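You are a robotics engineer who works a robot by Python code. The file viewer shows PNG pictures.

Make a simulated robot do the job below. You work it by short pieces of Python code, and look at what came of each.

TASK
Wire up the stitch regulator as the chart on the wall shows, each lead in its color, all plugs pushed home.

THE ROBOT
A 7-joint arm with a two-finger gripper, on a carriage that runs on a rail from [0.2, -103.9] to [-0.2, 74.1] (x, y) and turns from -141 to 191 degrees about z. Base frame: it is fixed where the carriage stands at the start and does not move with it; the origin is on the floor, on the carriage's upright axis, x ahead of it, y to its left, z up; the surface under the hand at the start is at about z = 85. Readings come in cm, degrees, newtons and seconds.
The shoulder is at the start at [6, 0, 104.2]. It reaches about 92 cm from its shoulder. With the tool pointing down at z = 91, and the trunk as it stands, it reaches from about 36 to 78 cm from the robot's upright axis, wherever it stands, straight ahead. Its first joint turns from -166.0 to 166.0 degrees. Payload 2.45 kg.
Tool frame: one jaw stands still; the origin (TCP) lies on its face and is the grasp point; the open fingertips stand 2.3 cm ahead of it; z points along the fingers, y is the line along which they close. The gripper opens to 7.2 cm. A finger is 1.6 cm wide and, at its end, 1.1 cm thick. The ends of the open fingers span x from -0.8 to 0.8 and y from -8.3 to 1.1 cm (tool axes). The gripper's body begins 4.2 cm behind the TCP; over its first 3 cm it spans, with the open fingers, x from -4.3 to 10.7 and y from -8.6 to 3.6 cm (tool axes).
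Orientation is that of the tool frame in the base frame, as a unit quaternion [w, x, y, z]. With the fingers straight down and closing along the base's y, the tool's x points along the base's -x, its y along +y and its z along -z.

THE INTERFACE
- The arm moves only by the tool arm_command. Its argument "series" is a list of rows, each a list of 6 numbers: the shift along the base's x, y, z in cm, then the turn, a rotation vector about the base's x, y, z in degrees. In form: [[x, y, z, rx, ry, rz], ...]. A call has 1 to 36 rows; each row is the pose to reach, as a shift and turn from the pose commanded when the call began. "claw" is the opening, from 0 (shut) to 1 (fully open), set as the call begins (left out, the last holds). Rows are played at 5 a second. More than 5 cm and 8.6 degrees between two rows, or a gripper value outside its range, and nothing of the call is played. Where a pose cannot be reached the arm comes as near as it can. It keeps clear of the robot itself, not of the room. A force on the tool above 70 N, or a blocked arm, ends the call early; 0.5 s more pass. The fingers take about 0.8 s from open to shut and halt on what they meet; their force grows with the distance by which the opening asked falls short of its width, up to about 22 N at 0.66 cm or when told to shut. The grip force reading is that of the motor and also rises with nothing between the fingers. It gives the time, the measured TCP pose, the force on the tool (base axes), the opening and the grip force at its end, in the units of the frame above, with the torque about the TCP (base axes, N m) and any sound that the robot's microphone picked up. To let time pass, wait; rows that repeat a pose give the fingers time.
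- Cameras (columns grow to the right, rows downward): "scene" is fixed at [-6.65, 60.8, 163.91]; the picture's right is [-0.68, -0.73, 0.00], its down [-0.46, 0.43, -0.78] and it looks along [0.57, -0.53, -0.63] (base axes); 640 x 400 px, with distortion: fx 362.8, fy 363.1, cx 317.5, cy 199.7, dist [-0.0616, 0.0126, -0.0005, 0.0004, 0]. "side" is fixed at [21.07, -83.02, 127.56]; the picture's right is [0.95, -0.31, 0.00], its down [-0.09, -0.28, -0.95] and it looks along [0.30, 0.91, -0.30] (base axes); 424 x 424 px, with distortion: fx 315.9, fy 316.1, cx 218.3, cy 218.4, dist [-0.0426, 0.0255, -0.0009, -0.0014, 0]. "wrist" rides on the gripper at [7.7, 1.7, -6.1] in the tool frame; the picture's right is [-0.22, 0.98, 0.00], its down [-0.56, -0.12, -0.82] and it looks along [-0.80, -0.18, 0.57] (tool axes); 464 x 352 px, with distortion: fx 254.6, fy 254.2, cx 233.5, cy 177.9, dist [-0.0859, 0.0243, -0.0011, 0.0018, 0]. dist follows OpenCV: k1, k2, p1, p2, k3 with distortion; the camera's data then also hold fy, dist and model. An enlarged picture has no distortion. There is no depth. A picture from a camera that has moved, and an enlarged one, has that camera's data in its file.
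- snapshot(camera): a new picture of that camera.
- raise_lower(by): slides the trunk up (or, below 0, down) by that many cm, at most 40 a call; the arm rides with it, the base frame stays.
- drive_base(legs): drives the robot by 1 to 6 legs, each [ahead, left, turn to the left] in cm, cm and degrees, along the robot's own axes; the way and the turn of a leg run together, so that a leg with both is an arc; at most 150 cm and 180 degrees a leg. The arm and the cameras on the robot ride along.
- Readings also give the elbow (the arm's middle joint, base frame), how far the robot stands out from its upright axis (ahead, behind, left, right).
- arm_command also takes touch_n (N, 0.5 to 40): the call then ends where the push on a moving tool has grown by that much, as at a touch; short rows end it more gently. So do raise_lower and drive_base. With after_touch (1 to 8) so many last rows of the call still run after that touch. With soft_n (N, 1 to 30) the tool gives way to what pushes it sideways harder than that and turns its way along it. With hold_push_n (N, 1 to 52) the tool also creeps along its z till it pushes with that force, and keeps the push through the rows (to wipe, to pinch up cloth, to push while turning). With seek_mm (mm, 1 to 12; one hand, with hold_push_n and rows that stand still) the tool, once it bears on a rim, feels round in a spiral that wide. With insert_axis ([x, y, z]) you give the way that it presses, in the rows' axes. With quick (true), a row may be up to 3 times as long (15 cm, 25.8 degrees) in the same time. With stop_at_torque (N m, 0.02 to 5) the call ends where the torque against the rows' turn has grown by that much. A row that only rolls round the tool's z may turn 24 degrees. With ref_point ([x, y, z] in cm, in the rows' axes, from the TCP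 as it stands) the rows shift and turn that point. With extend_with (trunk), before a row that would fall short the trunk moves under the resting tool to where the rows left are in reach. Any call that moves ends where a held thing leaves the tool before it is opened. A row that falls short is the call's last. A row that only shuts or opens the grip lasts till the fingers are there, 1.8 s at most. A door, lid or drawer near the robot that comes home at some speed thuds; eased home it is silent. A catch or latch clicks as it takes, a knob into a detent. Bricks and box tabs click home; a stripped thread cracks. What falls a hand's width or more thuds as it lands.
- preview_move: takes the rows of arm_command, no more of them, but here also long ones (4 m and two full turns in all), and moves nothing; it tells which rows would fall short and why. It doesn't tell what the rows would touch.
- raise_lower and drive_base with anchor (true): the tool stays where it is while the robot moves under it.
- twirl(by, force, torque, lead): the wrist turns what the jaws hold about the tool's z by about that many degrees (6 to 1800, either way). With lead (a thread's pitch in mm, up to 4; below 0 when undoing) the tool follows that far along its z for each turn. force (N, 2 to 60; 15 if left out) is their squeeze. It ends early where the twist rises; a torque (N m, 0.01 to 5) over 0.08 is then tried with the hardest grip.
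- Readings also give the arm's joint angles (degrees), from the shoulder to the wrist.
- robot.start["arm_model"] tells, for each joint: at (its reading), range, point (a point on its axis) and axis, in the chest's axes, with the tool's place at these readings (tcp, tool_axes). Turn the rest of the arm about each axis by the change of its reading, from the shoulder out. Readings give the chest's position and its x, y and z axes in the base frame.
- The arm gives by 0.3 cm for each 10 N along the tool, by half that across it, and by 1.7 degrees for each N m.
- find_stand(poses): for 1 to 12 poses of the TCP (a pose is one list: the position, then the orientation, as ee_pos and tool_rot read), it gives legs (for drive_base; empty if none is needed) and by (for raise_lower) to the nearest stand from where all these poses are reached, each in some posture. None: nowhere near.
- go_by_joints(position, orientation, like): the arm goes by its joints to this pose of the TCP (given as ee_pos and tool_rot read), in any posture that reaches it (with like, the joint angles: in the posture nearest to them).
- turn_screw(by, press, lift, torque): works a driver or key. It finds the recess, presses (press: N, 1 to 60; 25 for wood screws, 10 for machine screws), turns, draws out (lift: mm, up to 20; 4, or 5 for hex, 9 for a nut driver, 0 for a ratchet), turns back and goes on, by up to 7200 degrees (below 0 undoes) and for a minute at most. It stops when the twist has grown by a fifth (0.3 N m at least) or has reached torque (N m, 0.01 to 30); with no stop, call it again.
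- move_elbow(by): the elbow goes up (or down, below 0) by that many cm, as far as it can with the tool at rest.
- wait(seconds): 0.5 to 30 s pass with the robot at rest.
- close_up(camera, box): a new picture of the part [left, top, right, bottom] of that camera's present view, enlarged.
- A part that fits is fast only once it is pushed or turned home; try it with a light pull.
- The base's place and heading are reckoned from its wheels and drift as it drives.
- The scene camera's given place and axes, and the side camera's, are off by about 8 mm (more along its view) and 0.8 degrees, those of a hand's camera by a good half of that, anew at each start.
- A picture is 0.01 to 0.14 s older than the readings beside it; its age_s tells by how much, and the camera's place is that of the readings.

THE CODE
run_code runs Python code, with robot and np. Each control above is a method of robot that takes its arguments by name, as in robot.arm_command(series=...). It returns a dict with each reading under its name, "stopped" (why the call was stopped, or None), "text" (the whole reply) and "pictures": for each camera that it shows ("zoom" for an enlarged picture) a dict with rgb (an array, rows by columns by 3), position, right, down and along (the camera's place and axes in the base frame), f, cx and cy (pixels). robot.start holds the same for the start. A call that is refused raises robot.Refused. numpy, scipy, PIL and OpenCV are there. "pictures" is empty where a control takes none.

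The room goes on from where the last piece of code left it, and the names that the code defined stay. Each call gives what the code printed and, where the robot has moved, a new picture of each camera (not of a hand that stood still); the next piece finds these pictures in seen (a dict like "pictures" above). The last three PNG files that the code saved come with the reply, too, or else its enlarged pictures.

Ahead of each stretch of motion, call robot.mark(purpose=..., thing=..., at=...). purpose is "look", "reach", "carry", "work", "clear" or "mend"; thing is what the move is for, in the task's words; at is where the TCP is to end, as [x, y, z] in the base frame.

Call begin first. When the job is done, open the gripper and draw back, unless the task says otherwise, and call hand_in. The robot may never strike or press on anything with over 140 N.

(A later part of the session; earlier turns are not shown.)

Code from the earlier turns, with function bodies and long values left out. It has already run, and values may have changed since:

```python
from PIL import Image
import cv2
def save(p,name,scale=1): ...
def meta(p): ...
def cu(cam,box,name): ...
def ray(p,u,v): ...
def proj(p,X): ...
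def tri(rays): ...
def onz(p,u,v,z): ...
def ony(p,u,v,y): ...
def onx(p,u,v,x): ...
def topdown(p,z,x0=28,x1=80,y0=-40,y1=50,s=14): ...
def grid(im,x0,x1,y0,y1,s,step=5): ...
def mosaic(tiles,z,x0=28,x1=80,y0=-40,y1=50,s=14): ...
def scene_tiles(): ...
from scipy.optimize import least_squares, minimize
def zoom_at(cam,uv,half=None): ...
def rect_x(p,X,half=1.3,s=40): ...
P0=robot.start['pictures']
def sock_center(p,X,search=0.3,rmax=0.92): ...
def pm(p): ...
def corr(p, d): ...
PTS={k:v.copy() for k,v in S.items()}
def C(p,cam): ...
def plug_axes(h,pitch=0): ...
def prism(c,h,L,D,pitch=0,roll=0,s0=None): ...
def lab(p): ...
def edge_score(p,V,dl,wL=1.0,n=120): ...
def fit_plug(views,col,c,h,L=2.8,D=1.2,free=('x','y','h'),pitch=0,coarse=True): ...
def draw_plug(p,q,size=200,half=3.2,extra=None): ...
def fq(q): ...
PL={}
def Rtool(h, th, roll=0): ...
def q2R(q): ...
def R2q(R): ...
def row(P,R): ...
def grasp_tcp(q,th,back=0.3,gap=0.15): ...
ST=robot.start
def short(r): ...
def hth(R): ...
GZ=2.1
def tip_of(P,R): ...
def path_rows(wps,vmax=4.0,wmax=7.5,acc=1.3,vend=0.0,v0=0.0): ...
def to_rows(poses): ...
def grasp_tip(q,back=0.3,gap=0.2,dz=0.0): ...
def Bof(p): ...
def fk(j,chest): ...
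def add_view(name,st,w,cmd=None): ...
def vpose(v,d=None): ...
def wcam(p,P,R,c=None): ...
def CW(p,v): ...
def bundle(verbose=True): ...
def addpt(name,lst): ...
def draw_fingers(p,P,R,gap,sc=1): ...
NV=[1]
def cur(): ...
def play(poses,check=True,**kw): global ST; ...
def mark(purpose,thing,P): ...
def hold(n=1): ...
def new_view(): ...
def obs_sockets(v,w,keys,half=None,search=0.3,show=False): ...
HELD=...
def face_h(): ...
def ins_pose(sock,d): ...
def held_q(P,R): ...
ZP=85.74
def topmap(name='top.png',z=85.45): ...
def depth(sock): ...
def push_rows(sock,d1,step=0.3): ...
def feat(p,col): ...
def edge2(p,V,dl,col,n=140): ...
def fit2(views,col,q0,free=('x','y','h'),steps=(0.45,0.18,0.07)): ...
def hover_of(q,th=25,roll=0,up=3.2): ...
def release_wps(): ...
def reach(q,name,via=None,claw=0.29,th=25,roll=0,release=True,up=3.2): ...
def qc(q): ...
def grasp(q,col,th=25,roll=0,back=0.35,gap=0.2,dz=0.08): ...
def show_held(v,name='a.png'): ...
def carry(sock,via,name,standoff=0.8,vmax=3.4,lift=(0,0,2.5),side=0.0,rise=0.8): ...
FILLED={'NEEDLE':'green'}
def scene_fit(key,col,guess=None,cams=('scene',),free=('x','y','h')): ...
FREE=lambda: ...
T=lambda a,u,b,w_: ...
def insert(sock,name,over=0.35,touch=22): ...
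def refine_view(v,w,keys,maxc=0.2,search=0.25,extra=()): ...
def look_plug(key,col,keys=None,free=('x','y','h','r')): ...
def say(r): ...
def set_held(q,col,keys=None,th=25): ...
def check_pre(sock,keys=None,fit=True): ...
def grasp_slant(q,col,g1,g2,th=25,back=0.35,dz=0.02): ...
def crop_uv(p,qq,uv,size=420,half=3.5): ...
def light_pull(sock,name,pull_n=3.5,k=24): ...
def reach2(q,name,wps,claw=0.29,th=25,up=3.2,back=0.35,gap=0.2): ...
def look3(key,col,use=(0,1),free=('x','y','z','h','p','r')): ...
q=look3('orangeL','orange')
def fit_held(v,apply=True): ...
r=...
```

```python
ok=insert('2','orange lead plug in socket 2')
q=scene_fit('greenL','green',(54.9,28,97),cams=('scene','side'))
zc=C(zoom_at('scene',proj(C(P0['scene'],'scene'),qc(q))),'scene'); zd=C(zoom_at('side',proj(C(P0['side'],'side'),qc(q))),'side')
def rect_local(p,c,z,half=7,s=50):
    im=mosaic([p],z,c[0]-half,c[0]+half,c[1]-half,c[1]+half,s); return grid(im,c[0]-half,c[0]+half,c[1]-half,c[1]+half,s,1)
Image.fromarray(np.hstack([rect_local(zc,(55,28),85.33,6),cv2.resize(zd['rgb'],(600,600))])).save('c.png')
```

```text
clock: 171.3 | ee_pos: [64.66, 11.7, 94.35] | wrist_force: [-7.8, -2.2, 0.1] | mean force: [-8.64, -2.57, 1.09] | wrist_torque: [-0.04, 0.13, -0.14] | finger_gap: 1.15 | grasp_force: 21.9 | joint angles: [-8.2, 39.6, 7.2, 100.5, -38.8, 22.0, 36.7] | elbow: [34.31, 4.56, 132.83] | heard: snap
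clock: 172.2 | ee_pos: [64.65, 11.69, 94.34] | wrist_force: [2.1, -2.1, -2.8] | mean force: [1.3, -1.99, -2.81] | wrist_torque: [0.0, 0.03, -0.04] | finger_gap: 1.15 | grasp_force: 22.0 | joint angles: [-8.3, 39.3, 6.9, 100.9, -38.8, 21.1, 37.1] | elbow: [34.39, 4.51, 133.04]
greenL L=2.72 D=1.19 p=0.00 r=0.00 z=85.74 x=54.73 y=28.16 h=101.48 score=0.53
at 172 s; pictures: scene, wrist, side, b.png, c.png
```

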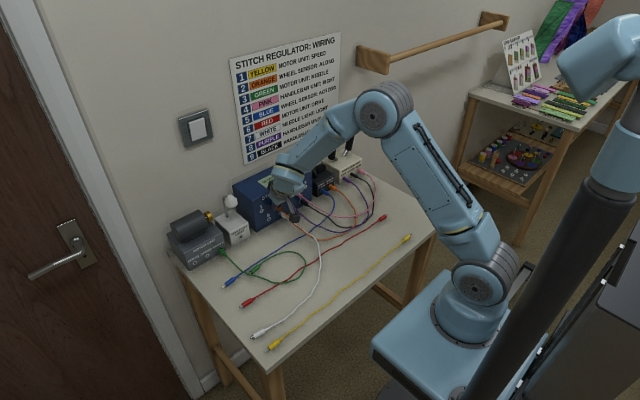

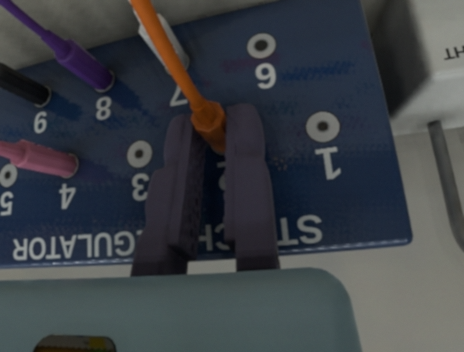

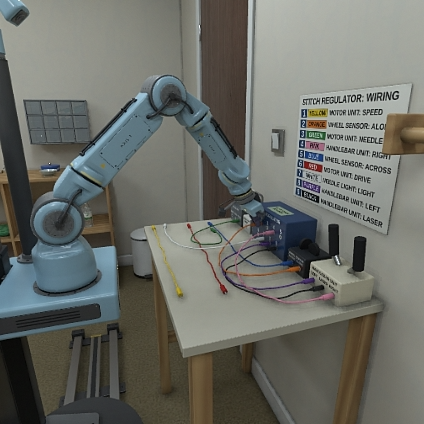

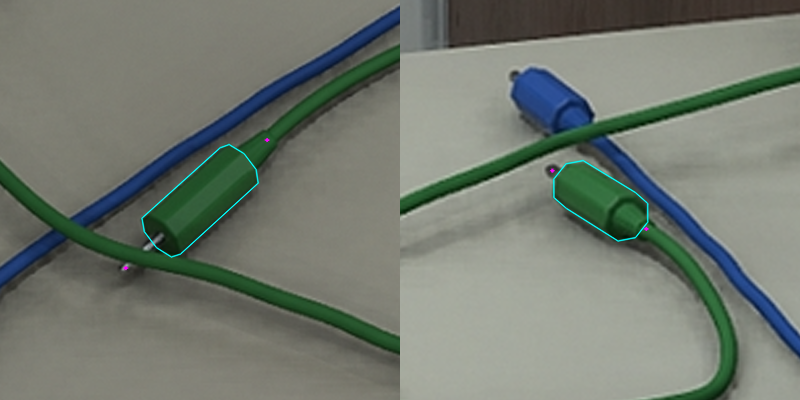

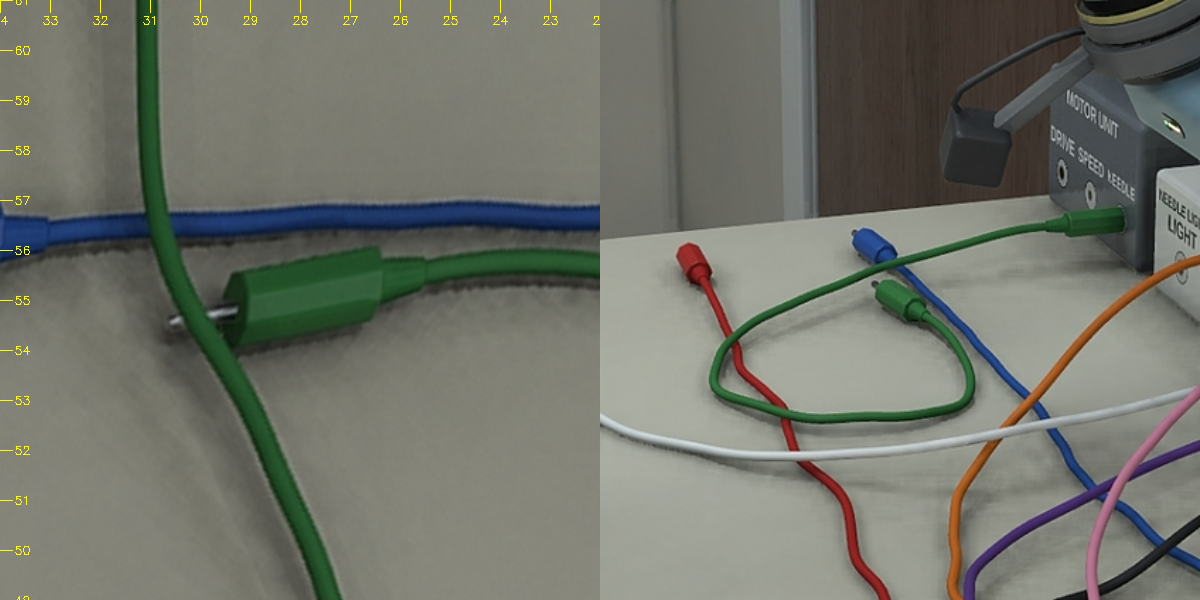

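```python
r=reach(PL['greenL'],'green lead plug',via=[((57,17,96),(55,25,0))],claw=0.25,up=2.8)
q=look3('greenL','green',free=('x','y','h','r'))
v='v%d'%NV[0]; zz=CW(zoom_at('wrist',(190,70),90),v); im=zz['rgb'].copy(); a,l,u=plug_axes(q['h'])
for dx in (0.6,1.0,1.5,2.0):
    uv=proj(zz,[qc(q)*[1,1,0]+[0,0,85.33]-l*dx+a*t for t in (-1.2,0.5)]); cv2.line(im,tuple(np.int32(uv[0])),tuple(np.int32(uv[1])),(255,0,0),1)
Image.fromarray(im).resize((928,708)).save('c.png')
```

```text
21 rows
clock: 177.0 | ee_pos: [54.42, 25.62, 90.15] | wrist_force: [0.5, 1.5, -0.4] | wrist_torque: [0.0, -0.06, 0.02] | finger_gap: 1.75 | grasp_force: 0.0 | joint angles: [16.7, 61.5, 60.0, 100.2, -52.9, 46.0, -60.1] | elbow: [41.86, -7.43, 121.75]
view v36 ['DRIVE', 'SPEED'] [-0.17  0.07 -0.01 -0.    0.02  0.08] res 0.3
L=2.72 D=1.19 p=0.00 r=12.51 z=85.74 x=54.69 y=28.07 h=100.65 score=0.45
at 177 s; pictures: scene, wrist, side, a.png, c.png
```

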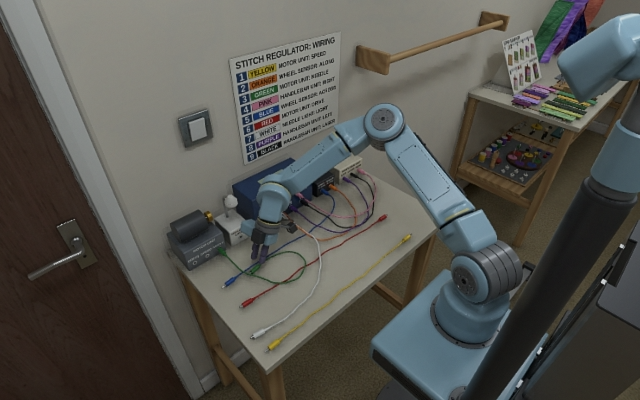

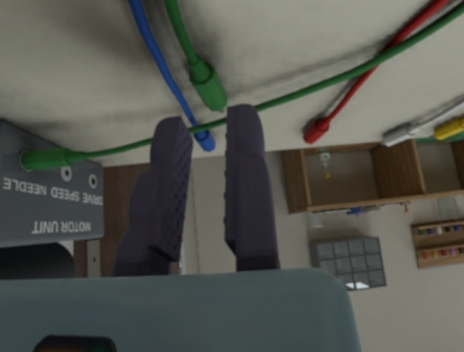

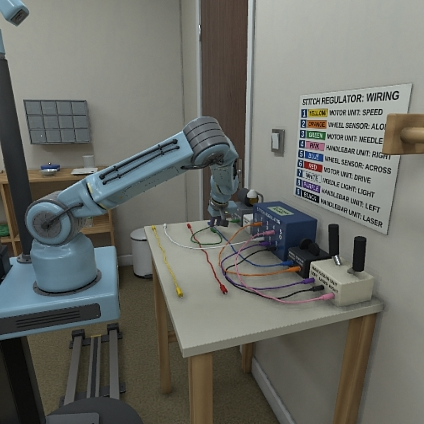

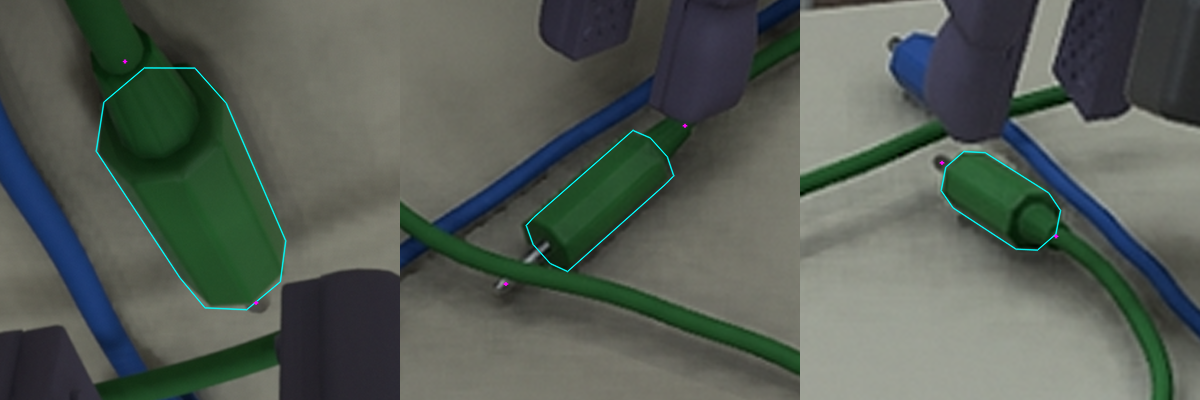

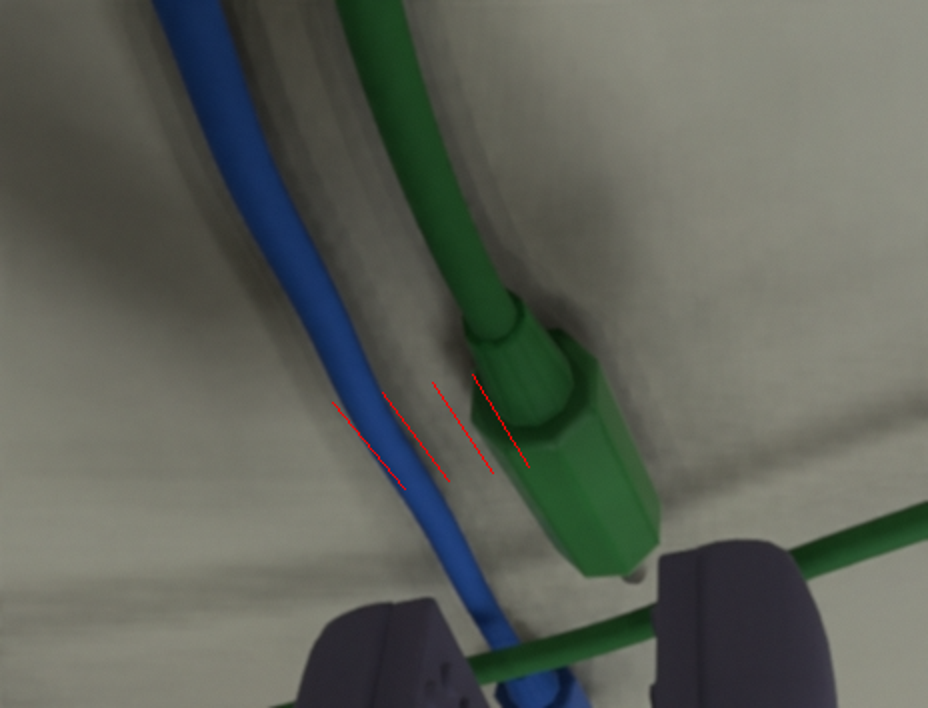

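```python
r=grasp_slant(q,'green',0.43,0.85,dz=-0.02)
if not r['stopped'] and 0.95<r['finger_gap']<1.3:
    set_held(q,'green')
    r=carry('3',[((54,22,92),75),((53.5,13,97.5),25),((57,7.6,96),0)],'green lead plug to regulator socket 3',lift=(0.1,-1.8,1.0),side=0.0,rise=0.7)
    v,za,zs_=check_pre('3'); topmap()
```

```text
clock: 179.5 | ee_pos: [53.9, 26.72, 87.72] | wrist_force: [1.3, 0.9, 1.0] | wrist_torque: [-0.01, -0.05, 0.02] | finger_gap: 1.75 | grasp_force: 0.8 | joint angles: [14.0, 62.5, 57.0, 100.8, -54.0, 41.5, -55.8] | elbow: [42.73, -5.76, 121.03] | stopped in row 8: the force on the tool changed by as much as was asked; the commanded pose now lies on the row's line, as far along as the tool got
at 180 s; pictures: scene, wrist, side
```

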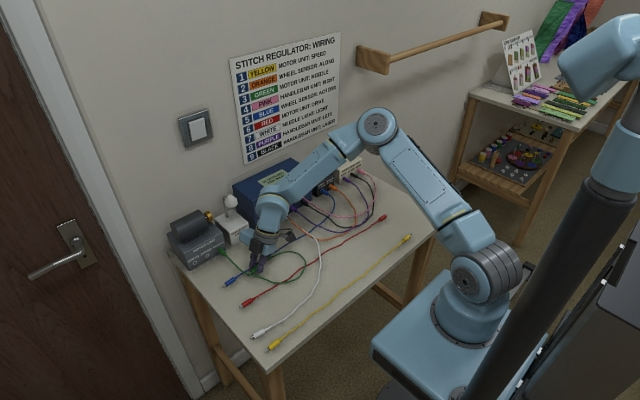

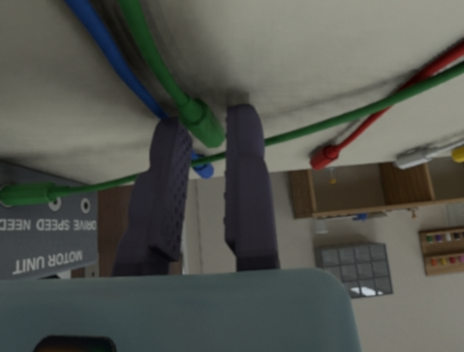

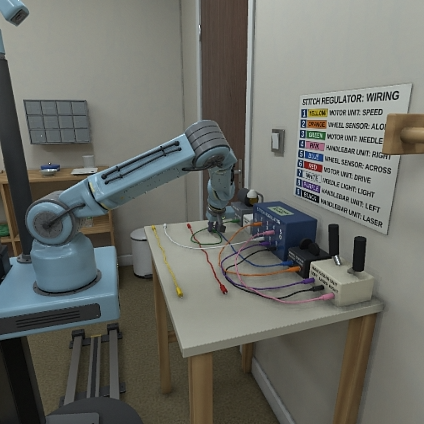

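```python
v,w=new_view(); refine_view(v,w,FREE()); print(cur()[0],'planned',grasp_tip(q,0.35,0.85,-0.02)-Rtool(q['h'],25)[:,2]*GZ)
za=zoom_at('wrist',(195,115),60); save(za,'a.png',2)
zd=zoom_at('side',proj(C(P0['side'],'side'),qc(q))); zc=zoom_at('scene',proj(C(P0['scene'],'scene'),qc(q)))
Image.fromarray(np.hstack([draw_plug(C(zc,'scene'),q,550,3.5),draw_plug(C(zd,'side'),q,550,3.5)])).save('b.png')
```

```text
view v37 ['DRIVE'] [-0.08  0.05  0.02  0.01 -0.01  0.06] res 0.3
[53.75 26.79 87.79] planned [53.49 26.59 87.62]
at 180 s; pictures: a.png, b.png
```

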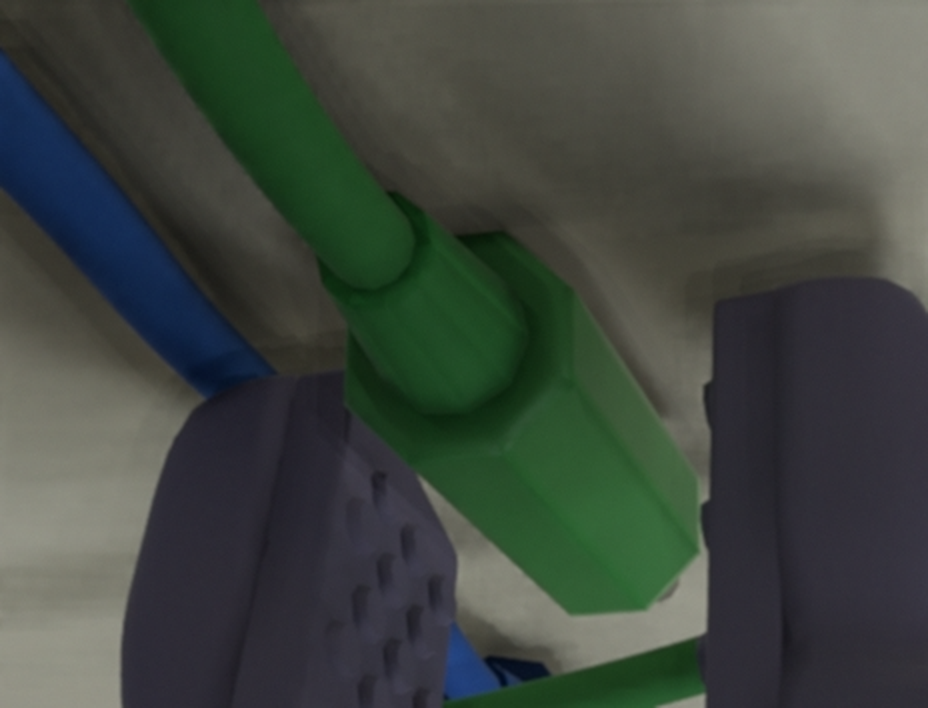

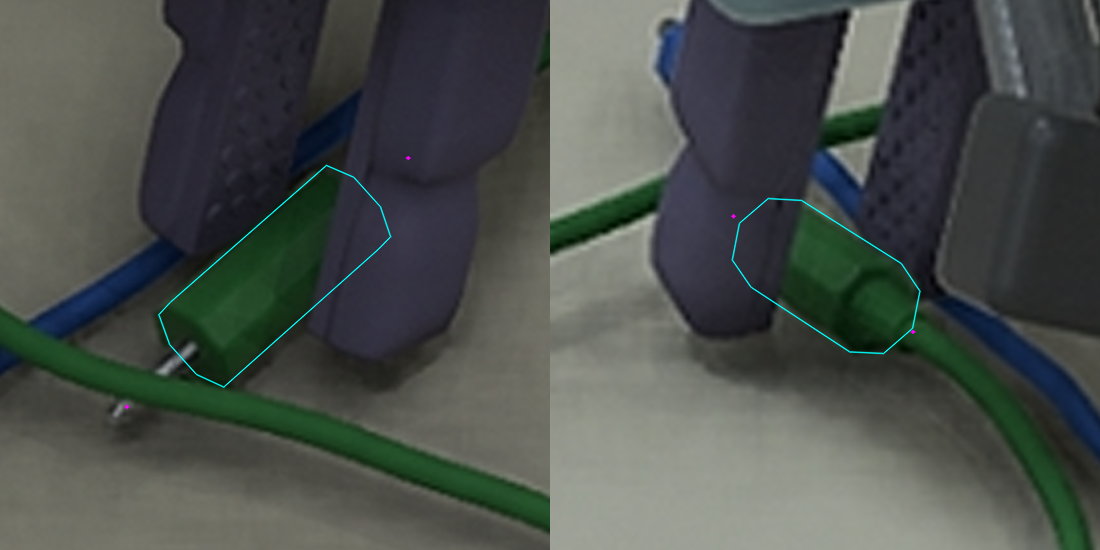

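```python
P,R=cur(); l=R[:,1]; Pf=P+l*0.6; Pf[2]=87.63; a=plug_axes(q['h'])[0]; Pf=Pf-a*0.12
poses=[(P+[0,0,0.14],R),(P+l*0.3+[0,0,0.14],R),(P+l*0.6+[0,0,0.12],R),(P+l*0.6+[0,0,0.08],R),(Pf,R)]
mark('mend','green lead plug: finger off the blue cable',Pf)
r=play(poses,touch_n=3); say(r)
if not r['stopped']:
    mark('reach','green lead plug',Pf)
    r=play(hold(2),claw=0,check=False); say(r)
    set_held(q,'green'); save(zoom_at('wrist',(195,115),60),'b.png',1.5)
```

```text
clock: 180.9 | ee_pos: [53.22, 26.56, 87.65] | wrist_force: [-0.5, 0.0, -0.9] | wrist_torque: [0.01, -0.03, 0.03] | finger_gap: 1.75 | grasp_force: 0.1 | joint angles: [14.3, 62.0, 56.8, 102.3, -54.0, 40.5, -54.8] | elbow: [42.33, -6.14, 121.49]
clock: 181.7 | ee_pos: [53.22, 26.55, 87.66] | wrist_force: [-1.0, -0.2, 0.5] | mean force: [0.08, -0.22, 0.17] | wrist_torque: [-0.03, -0.03, -0.02] | finger_gap: 1.17 | grasp_force: 21.8 | joint angles: [14.3, 62.0, 56.8, 102.3, -54.0, 40.4, -54.8] | elbow: [42.33, -6.14, 121.49]
view v38 ['DRIVE'] [-0.13  0.07  0.03  0.01 -0.01  0.08] res 0.4
in-hand shift (left, up, pitch, yaw, roll) [  0.01  -0.06   0.52  -0.22 -26.72] -0.345 -0.5
held [-0.16 -0.55  2.31] [-0.91  0.    0.42]
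plug x=53.42 y=27.83 z=85.72 h=100.61 L=2.72 D=1.18 p=0.00 r=-14.21
at 182 s; pictures: scene, wrist, side, a.png, b.png
```

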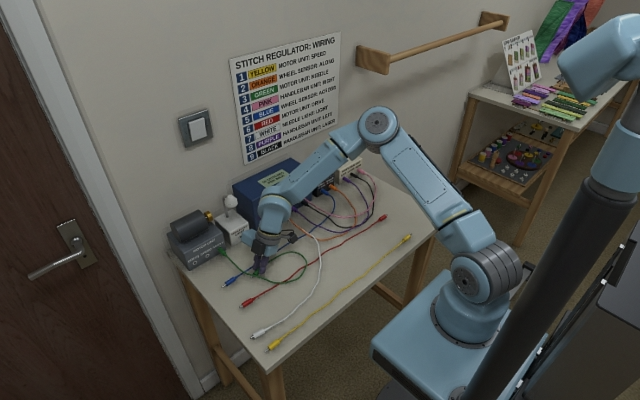

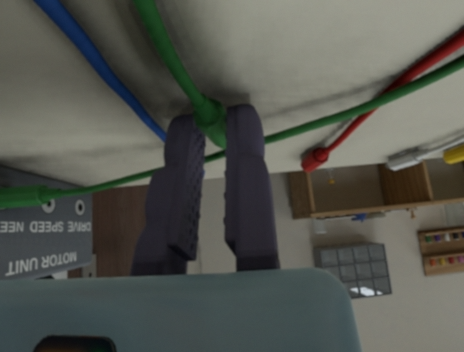

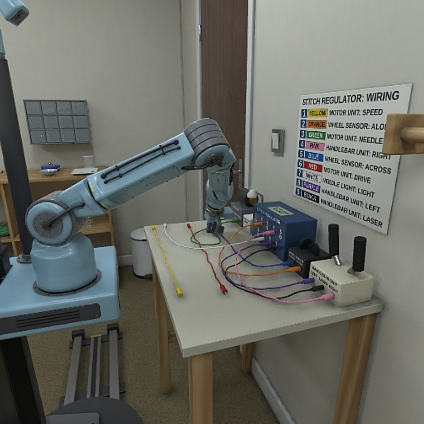

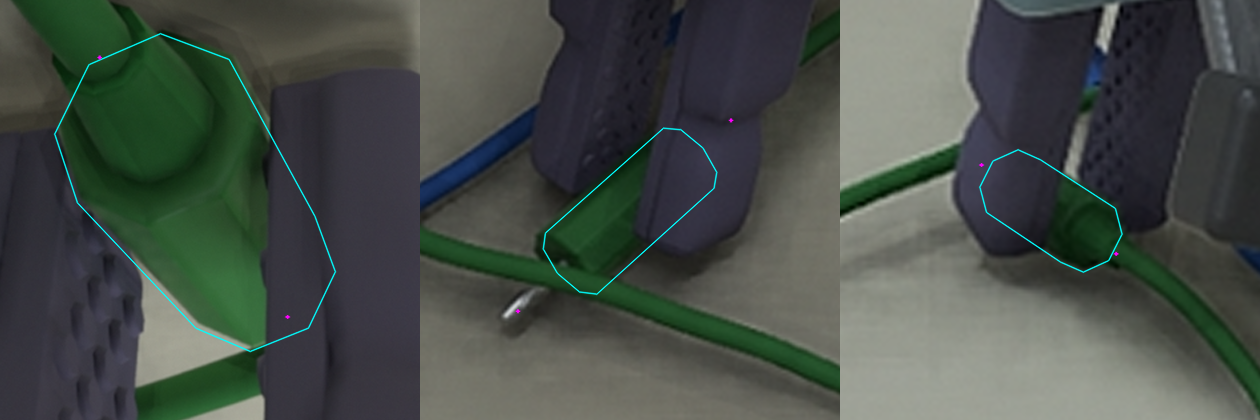

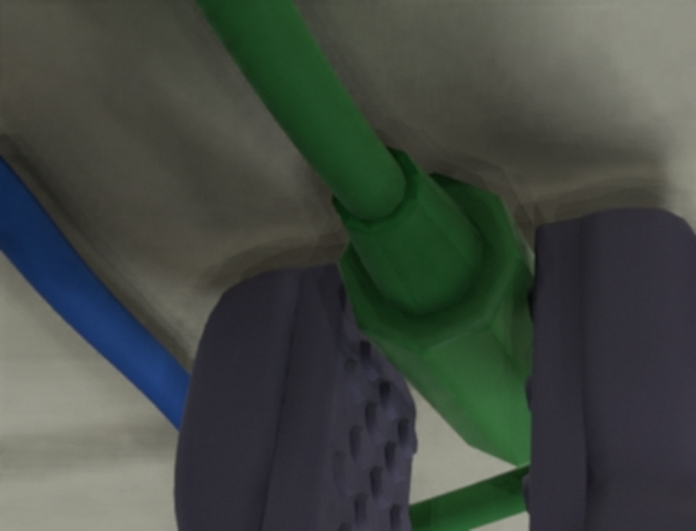

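```python
HELD['c']=HELD['c']+HELD['a']*0.08
r=carry('3',[((53.5,21,92),75),((53.5,13,97.5),25),((57,7.6,96),0)],'green lead plug to regulator socket 3',lift=(0.3,-2.2,0.9),side=0.0,rise=0.7)
v,za,zs_=check_pre('3'); topmap()
```

```text
20 rows
clock: 186.1 | ee_pos: [62.58, 7.02, 94.49] | wrist_force: [0.5, 0.4, -0.8] | wrist_torque: [0.01, 0.0, -0.02] | finger_gap: 1.17 | grasp_force: 21.6 | joint angles: [-2.5, 36.5, 7.6, 106.9, -35.6, 16.5, 32.4] | elbow: [33.16, 1.94, 134.58]
view v39 ['1', '5'] [ 0.12  0.07  0.03  0.07 -0.01  0.01] res 0.5
in-hand shift (left, up, pitch, yaw, roll) [-0.01 -0.09  0.67  1.01  2.93] -0.198 -0.434
plug x=63.87 y=6.60 z=92.47 h=0.24 L=2.72 D=1.18 p=-0.17 r=-11.28
socket [67.09  6.86 92.58]
at 186 s; pictures: scene, wrist, side, a.png, top.png
```

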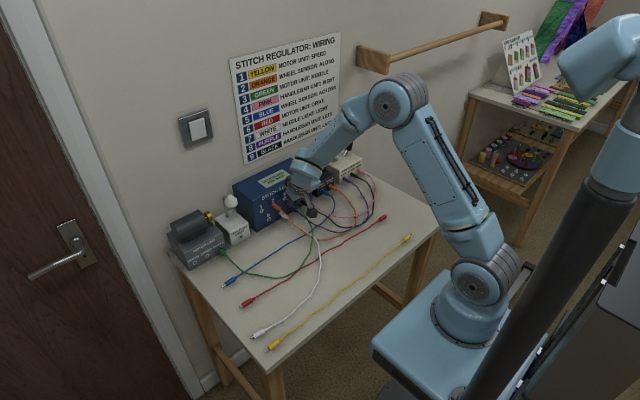

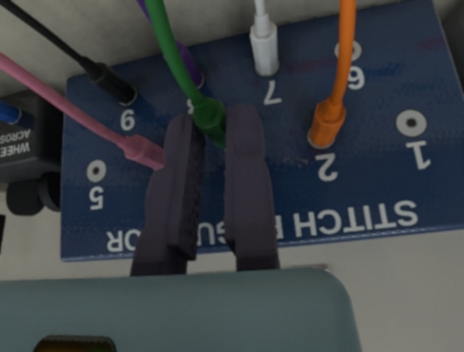

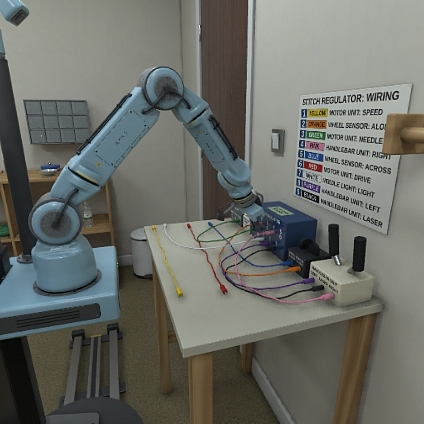

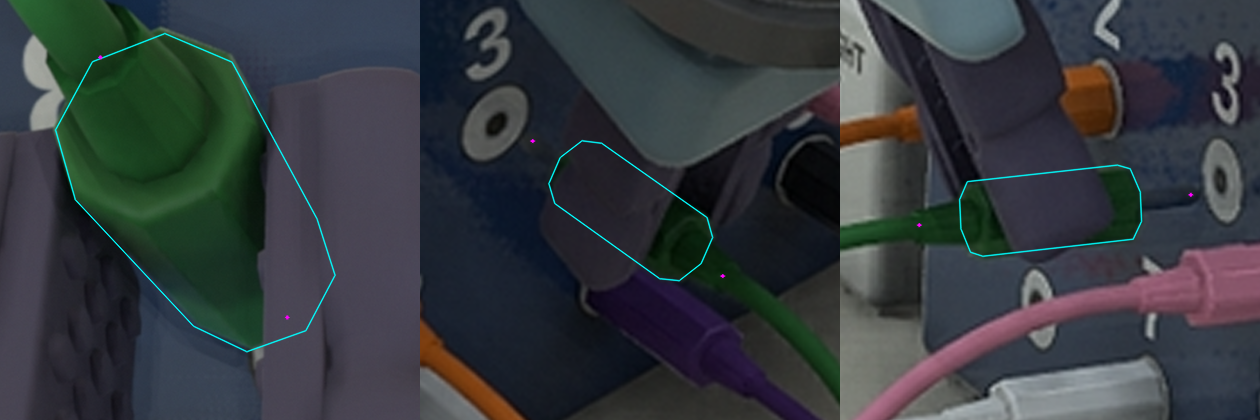

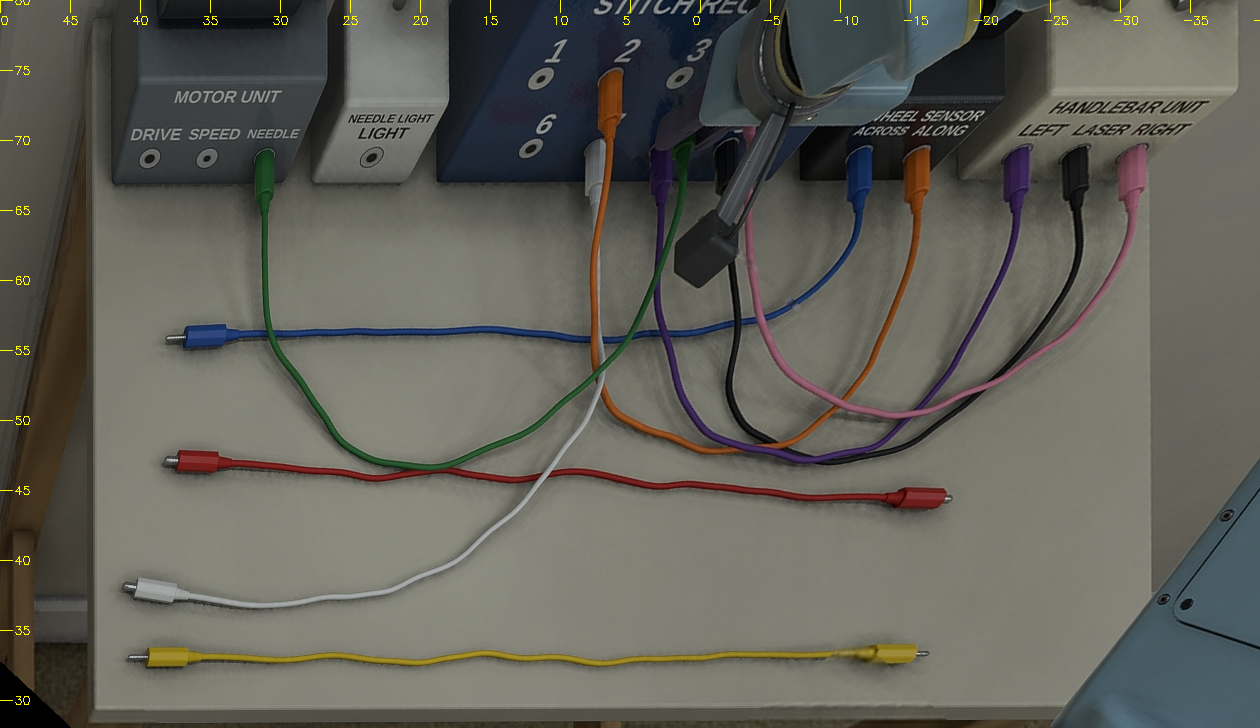

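```python
def push_rows(sock,d1,step=0.3):
    d0=depth(sock); d=max(d0-0.15,HELD['pin']+0.25); ds=[d]
    while d>d1+1e-6:
        d=max(d1,d-step); ds.append(d)
    return [ins_pose(sock,d)[:2] for d in ds]
ok=insert('3','green lead plug in socket 3')
if ok and ST['mean force'][0]>1:
    q=scene_fit('blueL','blue',(55.8,35.6,95),cams=('scene',))
    r=reach(PL['blueL'],'blue lead plug',via=[((56.5,14,98),(35,25,0)),((55.5,25,96),(80,25,0))])
    q=look3('blueL','blue',use=(0,),free=('x','y','h','r'))
```

```text
clock: 188.2 | ee_pos: [64.48, 7.44, 94.72] | wrist_force: [-9.8, -3.0, -0.4] | mean force: [-8.99, -1.88, 0.1] | wrist_torque: [-0.07, 0.18, -0.15] | finger_gap: 1.17 | grasp_force: 22.0 | joint angles: [-2.4, 38.3, 8.4, 102.6, -35.6, 19.9, 30.5] | elbow: [34.2, 1.82, 133.98] | heard: snap
clock: 189.1 | ee_pos: [64.47, 7.43, 94.69] | wrist_force: [3.1, -2.5, -2.0] | mean force: [3.85, -2.81, -1.51] | wrist_torque: [-0.05, -0.01, -0.03] | finger_gap: 1.17 | grasp_force: 22.4 | joint angles: [-2.8, 38.1, 7.9, 103.2, -35.8, 18.9, 31.0] | elbow: [34.04, 2.1, 134.02]
blueL L=2.72 D=1.19 p=0.00 r=0.00 z=85.74 x=55.81 y=35.47 h=92.97 score=0.58
20 rows
clock: 194.1 | ee_pos: [54.89, 32.88, 90.51] | wrist_force: [0.3, 0.1, -1.1] | wrist_torque: [0.0, 0.02, 0.0] | finger_gap: 2.06 | grasp_force: 0.0 | joint angles: [4.9, 59.4, 53.8, 94.6, -49.2, 40.4, -47.1] | elbow: [42.09, 0.3, 123.07]
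view v40 ['DRIVE', 'SPEED'] [-0.11  0.21 -0.01  0.    0.02  0.05] res 0.6
L=2.72 D=1.19 p=0.00 r=19.07 z=85.74 x=55.70 y=35.45 h=92.63 score=0.47
at 194 s; pictures: scene, wrist, side, b.png, a.png
```

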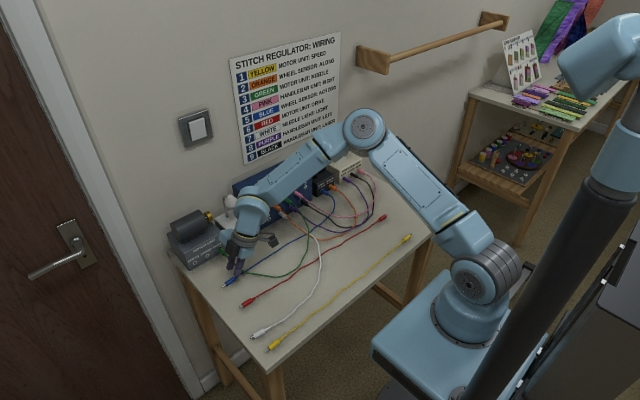

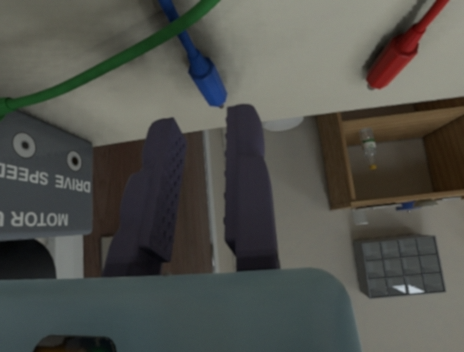

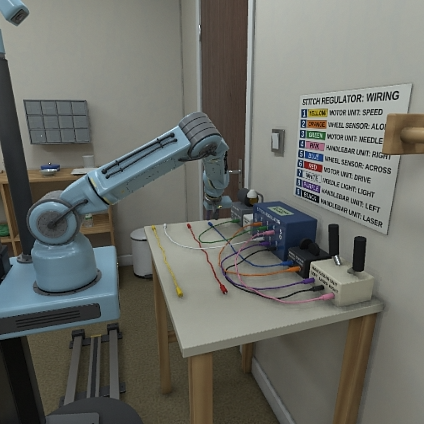

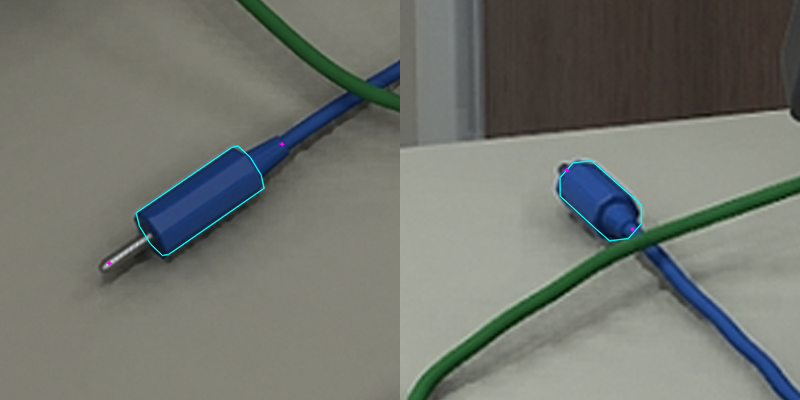

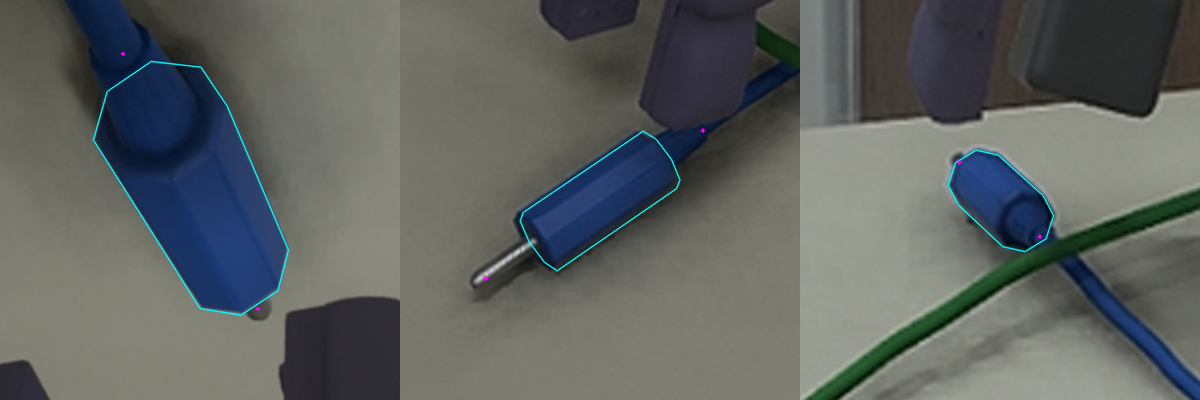

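```python
q['x']+=0.05
r=grasp(q,'blue',dz=0.0)
if not r['stopped'] and 0.95<r['finger_gap']<1.3:
    set_held(q,'blue')
    t0=tip_of(*cur()); o0=hth(cur()[1])
    poses=path_rows([(t0+[-1.5,0.3,1.6],o0),((46.5,33,90),(112,25,0)),((39.5,25,92.5),(108,25,0)),((39.5,11,96.5),(62,25,0))],vmax=3.0)
    mark('carry','blue lead plug to regulator socket 5',poses[-1][0]); r=play(poses); say(r); topmap()
```

```text
clock: 196.2 | ee_pos: [55.31, 33.98, 87.79] | wrist_force: [-0.4, -0.4, -0.3] | wrist_torque: [0.02, -0.02, 0.01] | finger_gap: 2.06 | grasp_force: 0.0 | joint angles: [2.4, 61.9, 51.2, 92.9, -49.8, 38.1, -45.1] | elbow: [42.93, 1.58, 121.17]
clock: 196.9 | ee_pos: [55.31, 33.97, 87.79] | wrist_force: [0.2, 0.8, 0.5] | mean force: [0.0, -0.07, 0.01] | wrist_torque: [-0.02, 0.0, 0.03] | finger_gap: 1.16 | grasp_force: 21.8 | joint angles: [2.4, 61.9, 51.2, 92.9, -49.8, 38.1, -45.1] | elbow: [42.94, 1.7, 120.85]
view v41 ['DRIVE', 'SPEED'] [-0.07  0.11 -0.02 -0.01  0.01  0.04] res 0.5
in-hand shift (left, up, pitch, yaw, roll) [ 0.01 -0.02  0.26 -0.51 -1.75] -0.428 -0.502
held [-0.35 -0.55  2.39] [-0.91  0.    0.42]
plug x=55.66 y=35.45 z=85.75 h=92.45 L=2.72 D=1.18 p=-0.00 r=17.32
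clock: 200.7 | ee_pos: [39.06, 10.04, 98.4] | wrist_force: [-0.4, 0.8, 0.2] | wrist_torque: [0.02, -0.02, -0.02] | finger_gap: 1.16 | grasp_force: 21.1 | joint angles: [48.7, 26.4, 66.5, 142.6, -30.6, 12.2, -26.9] | elbow: [21.63, -12.3, 139.82]
at 201 s; pictures: scene, wrist, side, a.png, top.png
```

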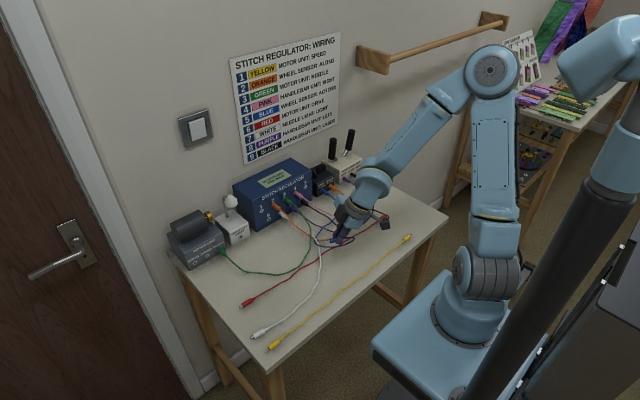

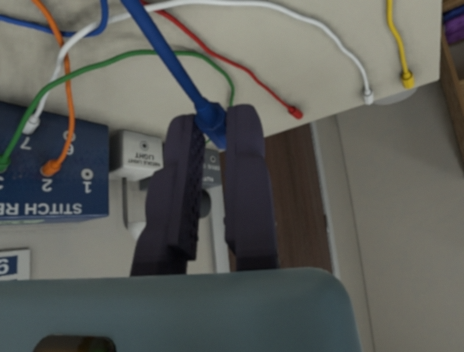

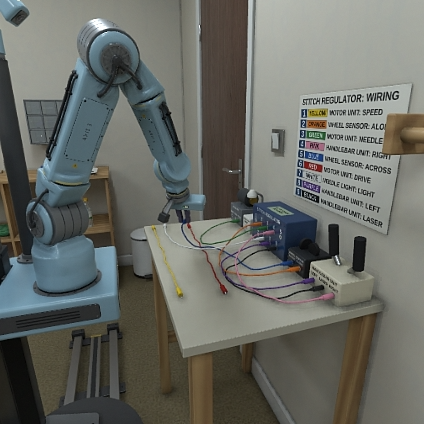

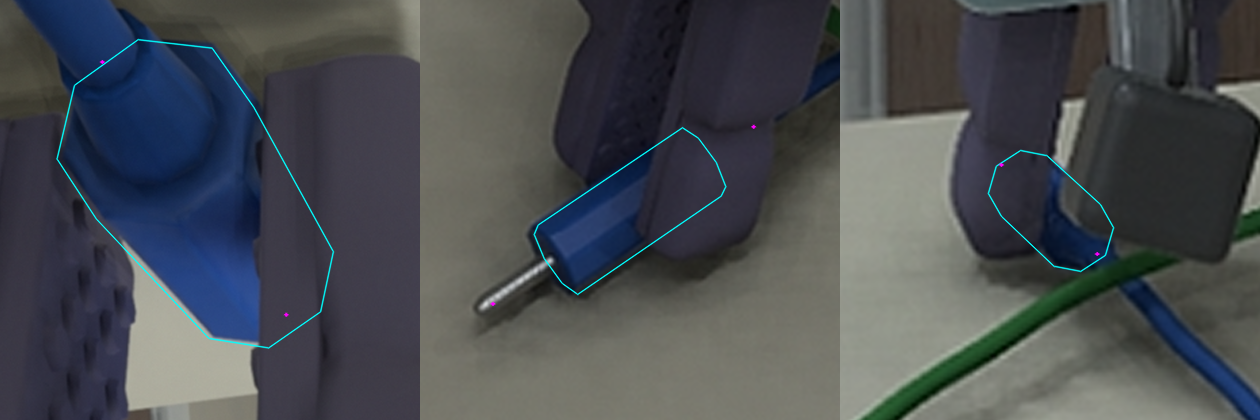

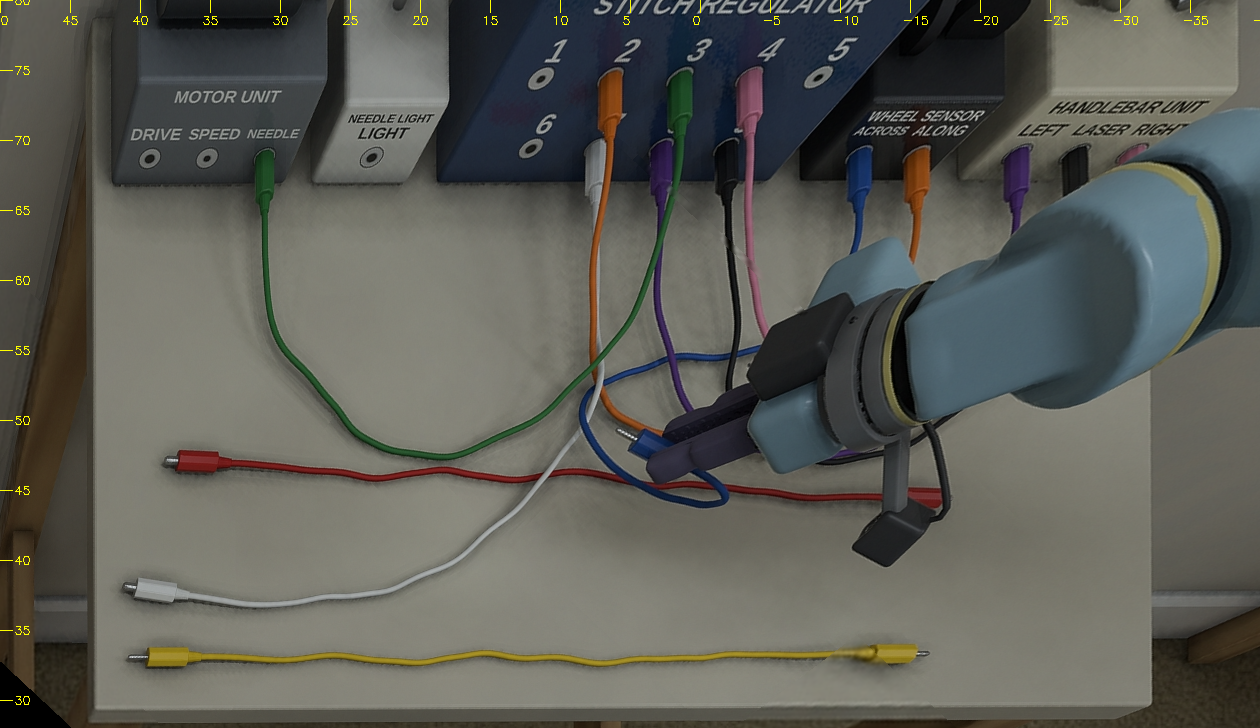

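```python
r=carry('5',[((45,1,99),18),((54,-1.6,97),0)],'blue lead plug to regulator socket 5',lift=(1.0,-2.5,0.8),side=0.0,rise=0.7)
v,za,zs_=check_pre('5'); topmap()
```

```text
17 rows
clock: 204.6 | ee_pos: [62.38, -1.75, 94.38] | wrist_force: [-0.2, -0.6, -0.4] | wrist_torque: [0.01, 0.03, 0.0] | finger_gap: 1.16 | grasp_force: 22.1 | joint angles: [11.8, 36.2, 13.2, 108.8, -36.4, 14.1, 24.3] | elbow: [32.53, -4.94, 134.77]
in-hand shift (left, up, pitch, yaw, roll) [-0.01 -0.03  0.75 -0.12  2.76] -0.254 -0.284
plug x=63.68 y=-2.30 z=92.50 h=-0.01 L=2.72 D=1.18 p=0.31 r=20.08
socket [67.14 -2.15 92.58]
at 205 s; pictures: scene, wrist, side, a.png, top.png
```

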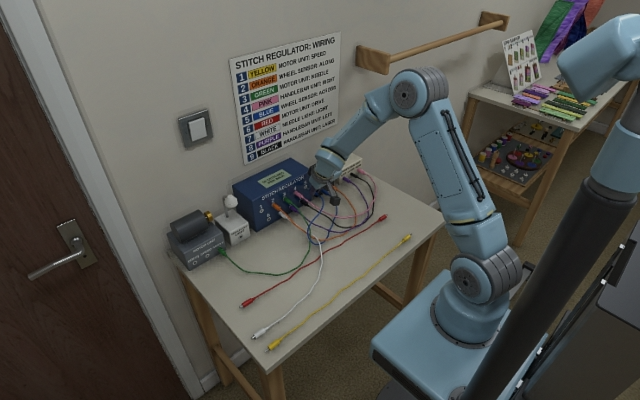

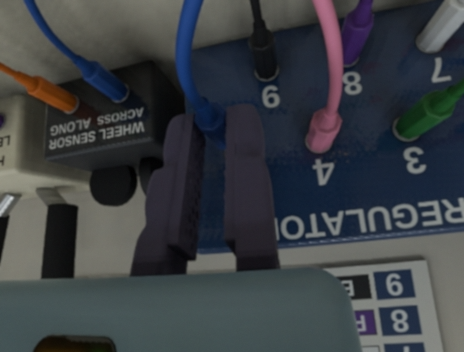

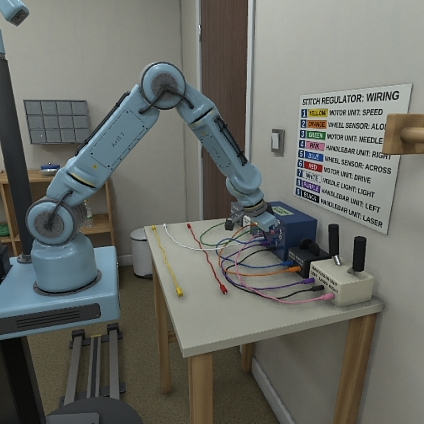

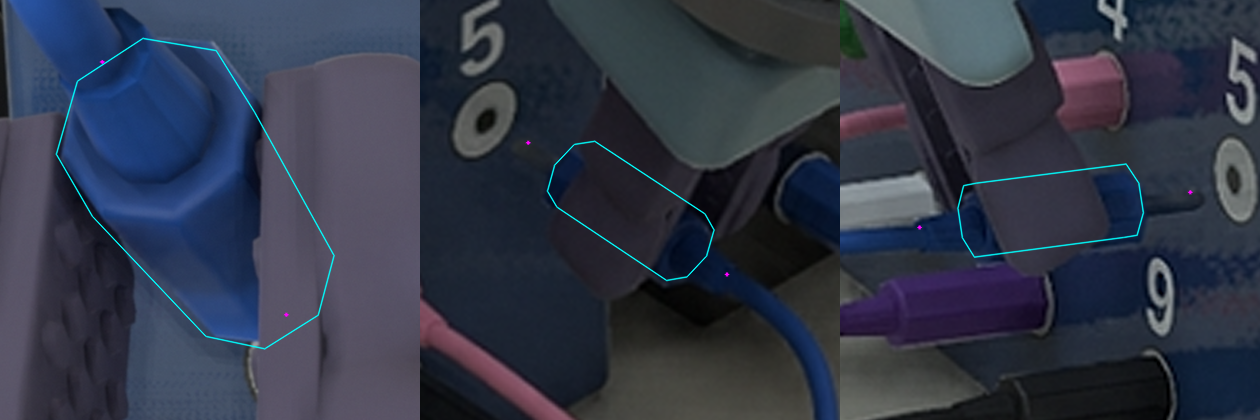

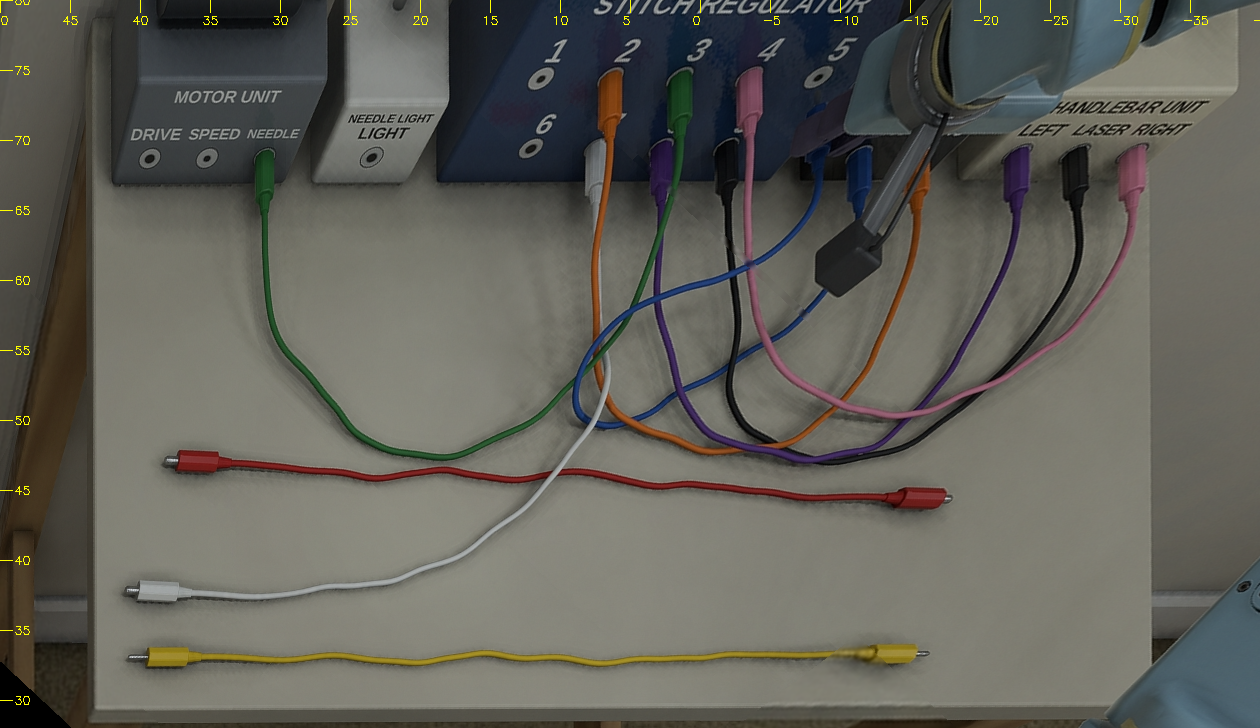

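```python
def seated_obs(v,w,socks):
    ex=[]; n=plug_axes(face_h())[0]; ims=[]
    for k in socks:
        c=PTS[k]-n*1.36; col=FILLED[k]; uv=proj(CW(w,v),c); d=np.linalg.norm(c-CW(w,v)['position'])
        raw=zoom_at('wrist',uv,max(39,700/d)); z=CW(raw,v)
        qf=fit2([z],col,dict(x=c[0],y=c[1],z=c[2],h=face_h()),free=('y','z','r'),steps=(0.2,0.1,0.06)); print(k,qc(qf)-c,round(qf['score'],2))
        ims.append(draw_plug(z,qf,300,2.2))
        if qf['score']>0.3: ex.append((c,pm(raw),proj(z,qc(qf)),0.04*raw['f']/d))
    Image.fromarray(np.hstack(ims)).save('b.png'); return ex
w=robot.snapshot(camera='wrist')['pictures']['wrist']
ex=seated_obs(v,w,['4','3','8','ALONG','ACROSS']); refine_view(v,w,[],extra=ex); za,zs_=show_held(v)
im=np.array(Image.open('a.png')).astype(float); Image.fromarray(np.uint8(np.clip(255*(im[:,420:]/150)**0.8,0,255))).resize((1260,630),Image.LANCZOS).save('a.png')
```

```text
4 [ 0.   -0.01  0.08] 0.76
3 [0.   0.07 0.04] 0.81
8 [0.   0.04 0.06] 0.6
ALONG [ 0.   -0.11  0.08] 0.69
ACROSS [ 0.   -0.02  0.11] 0.75
view v42 [] [ 0.06 -0.01 -0.1   0.09  0.01 -0.02] res 1.1
plug x=63.74 y=-2.31 z=92.39 h=-0.02 L=2.72 D=1.18 p=0.30 r=20.08
at 205 s; pictures: b.png, a.png
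```

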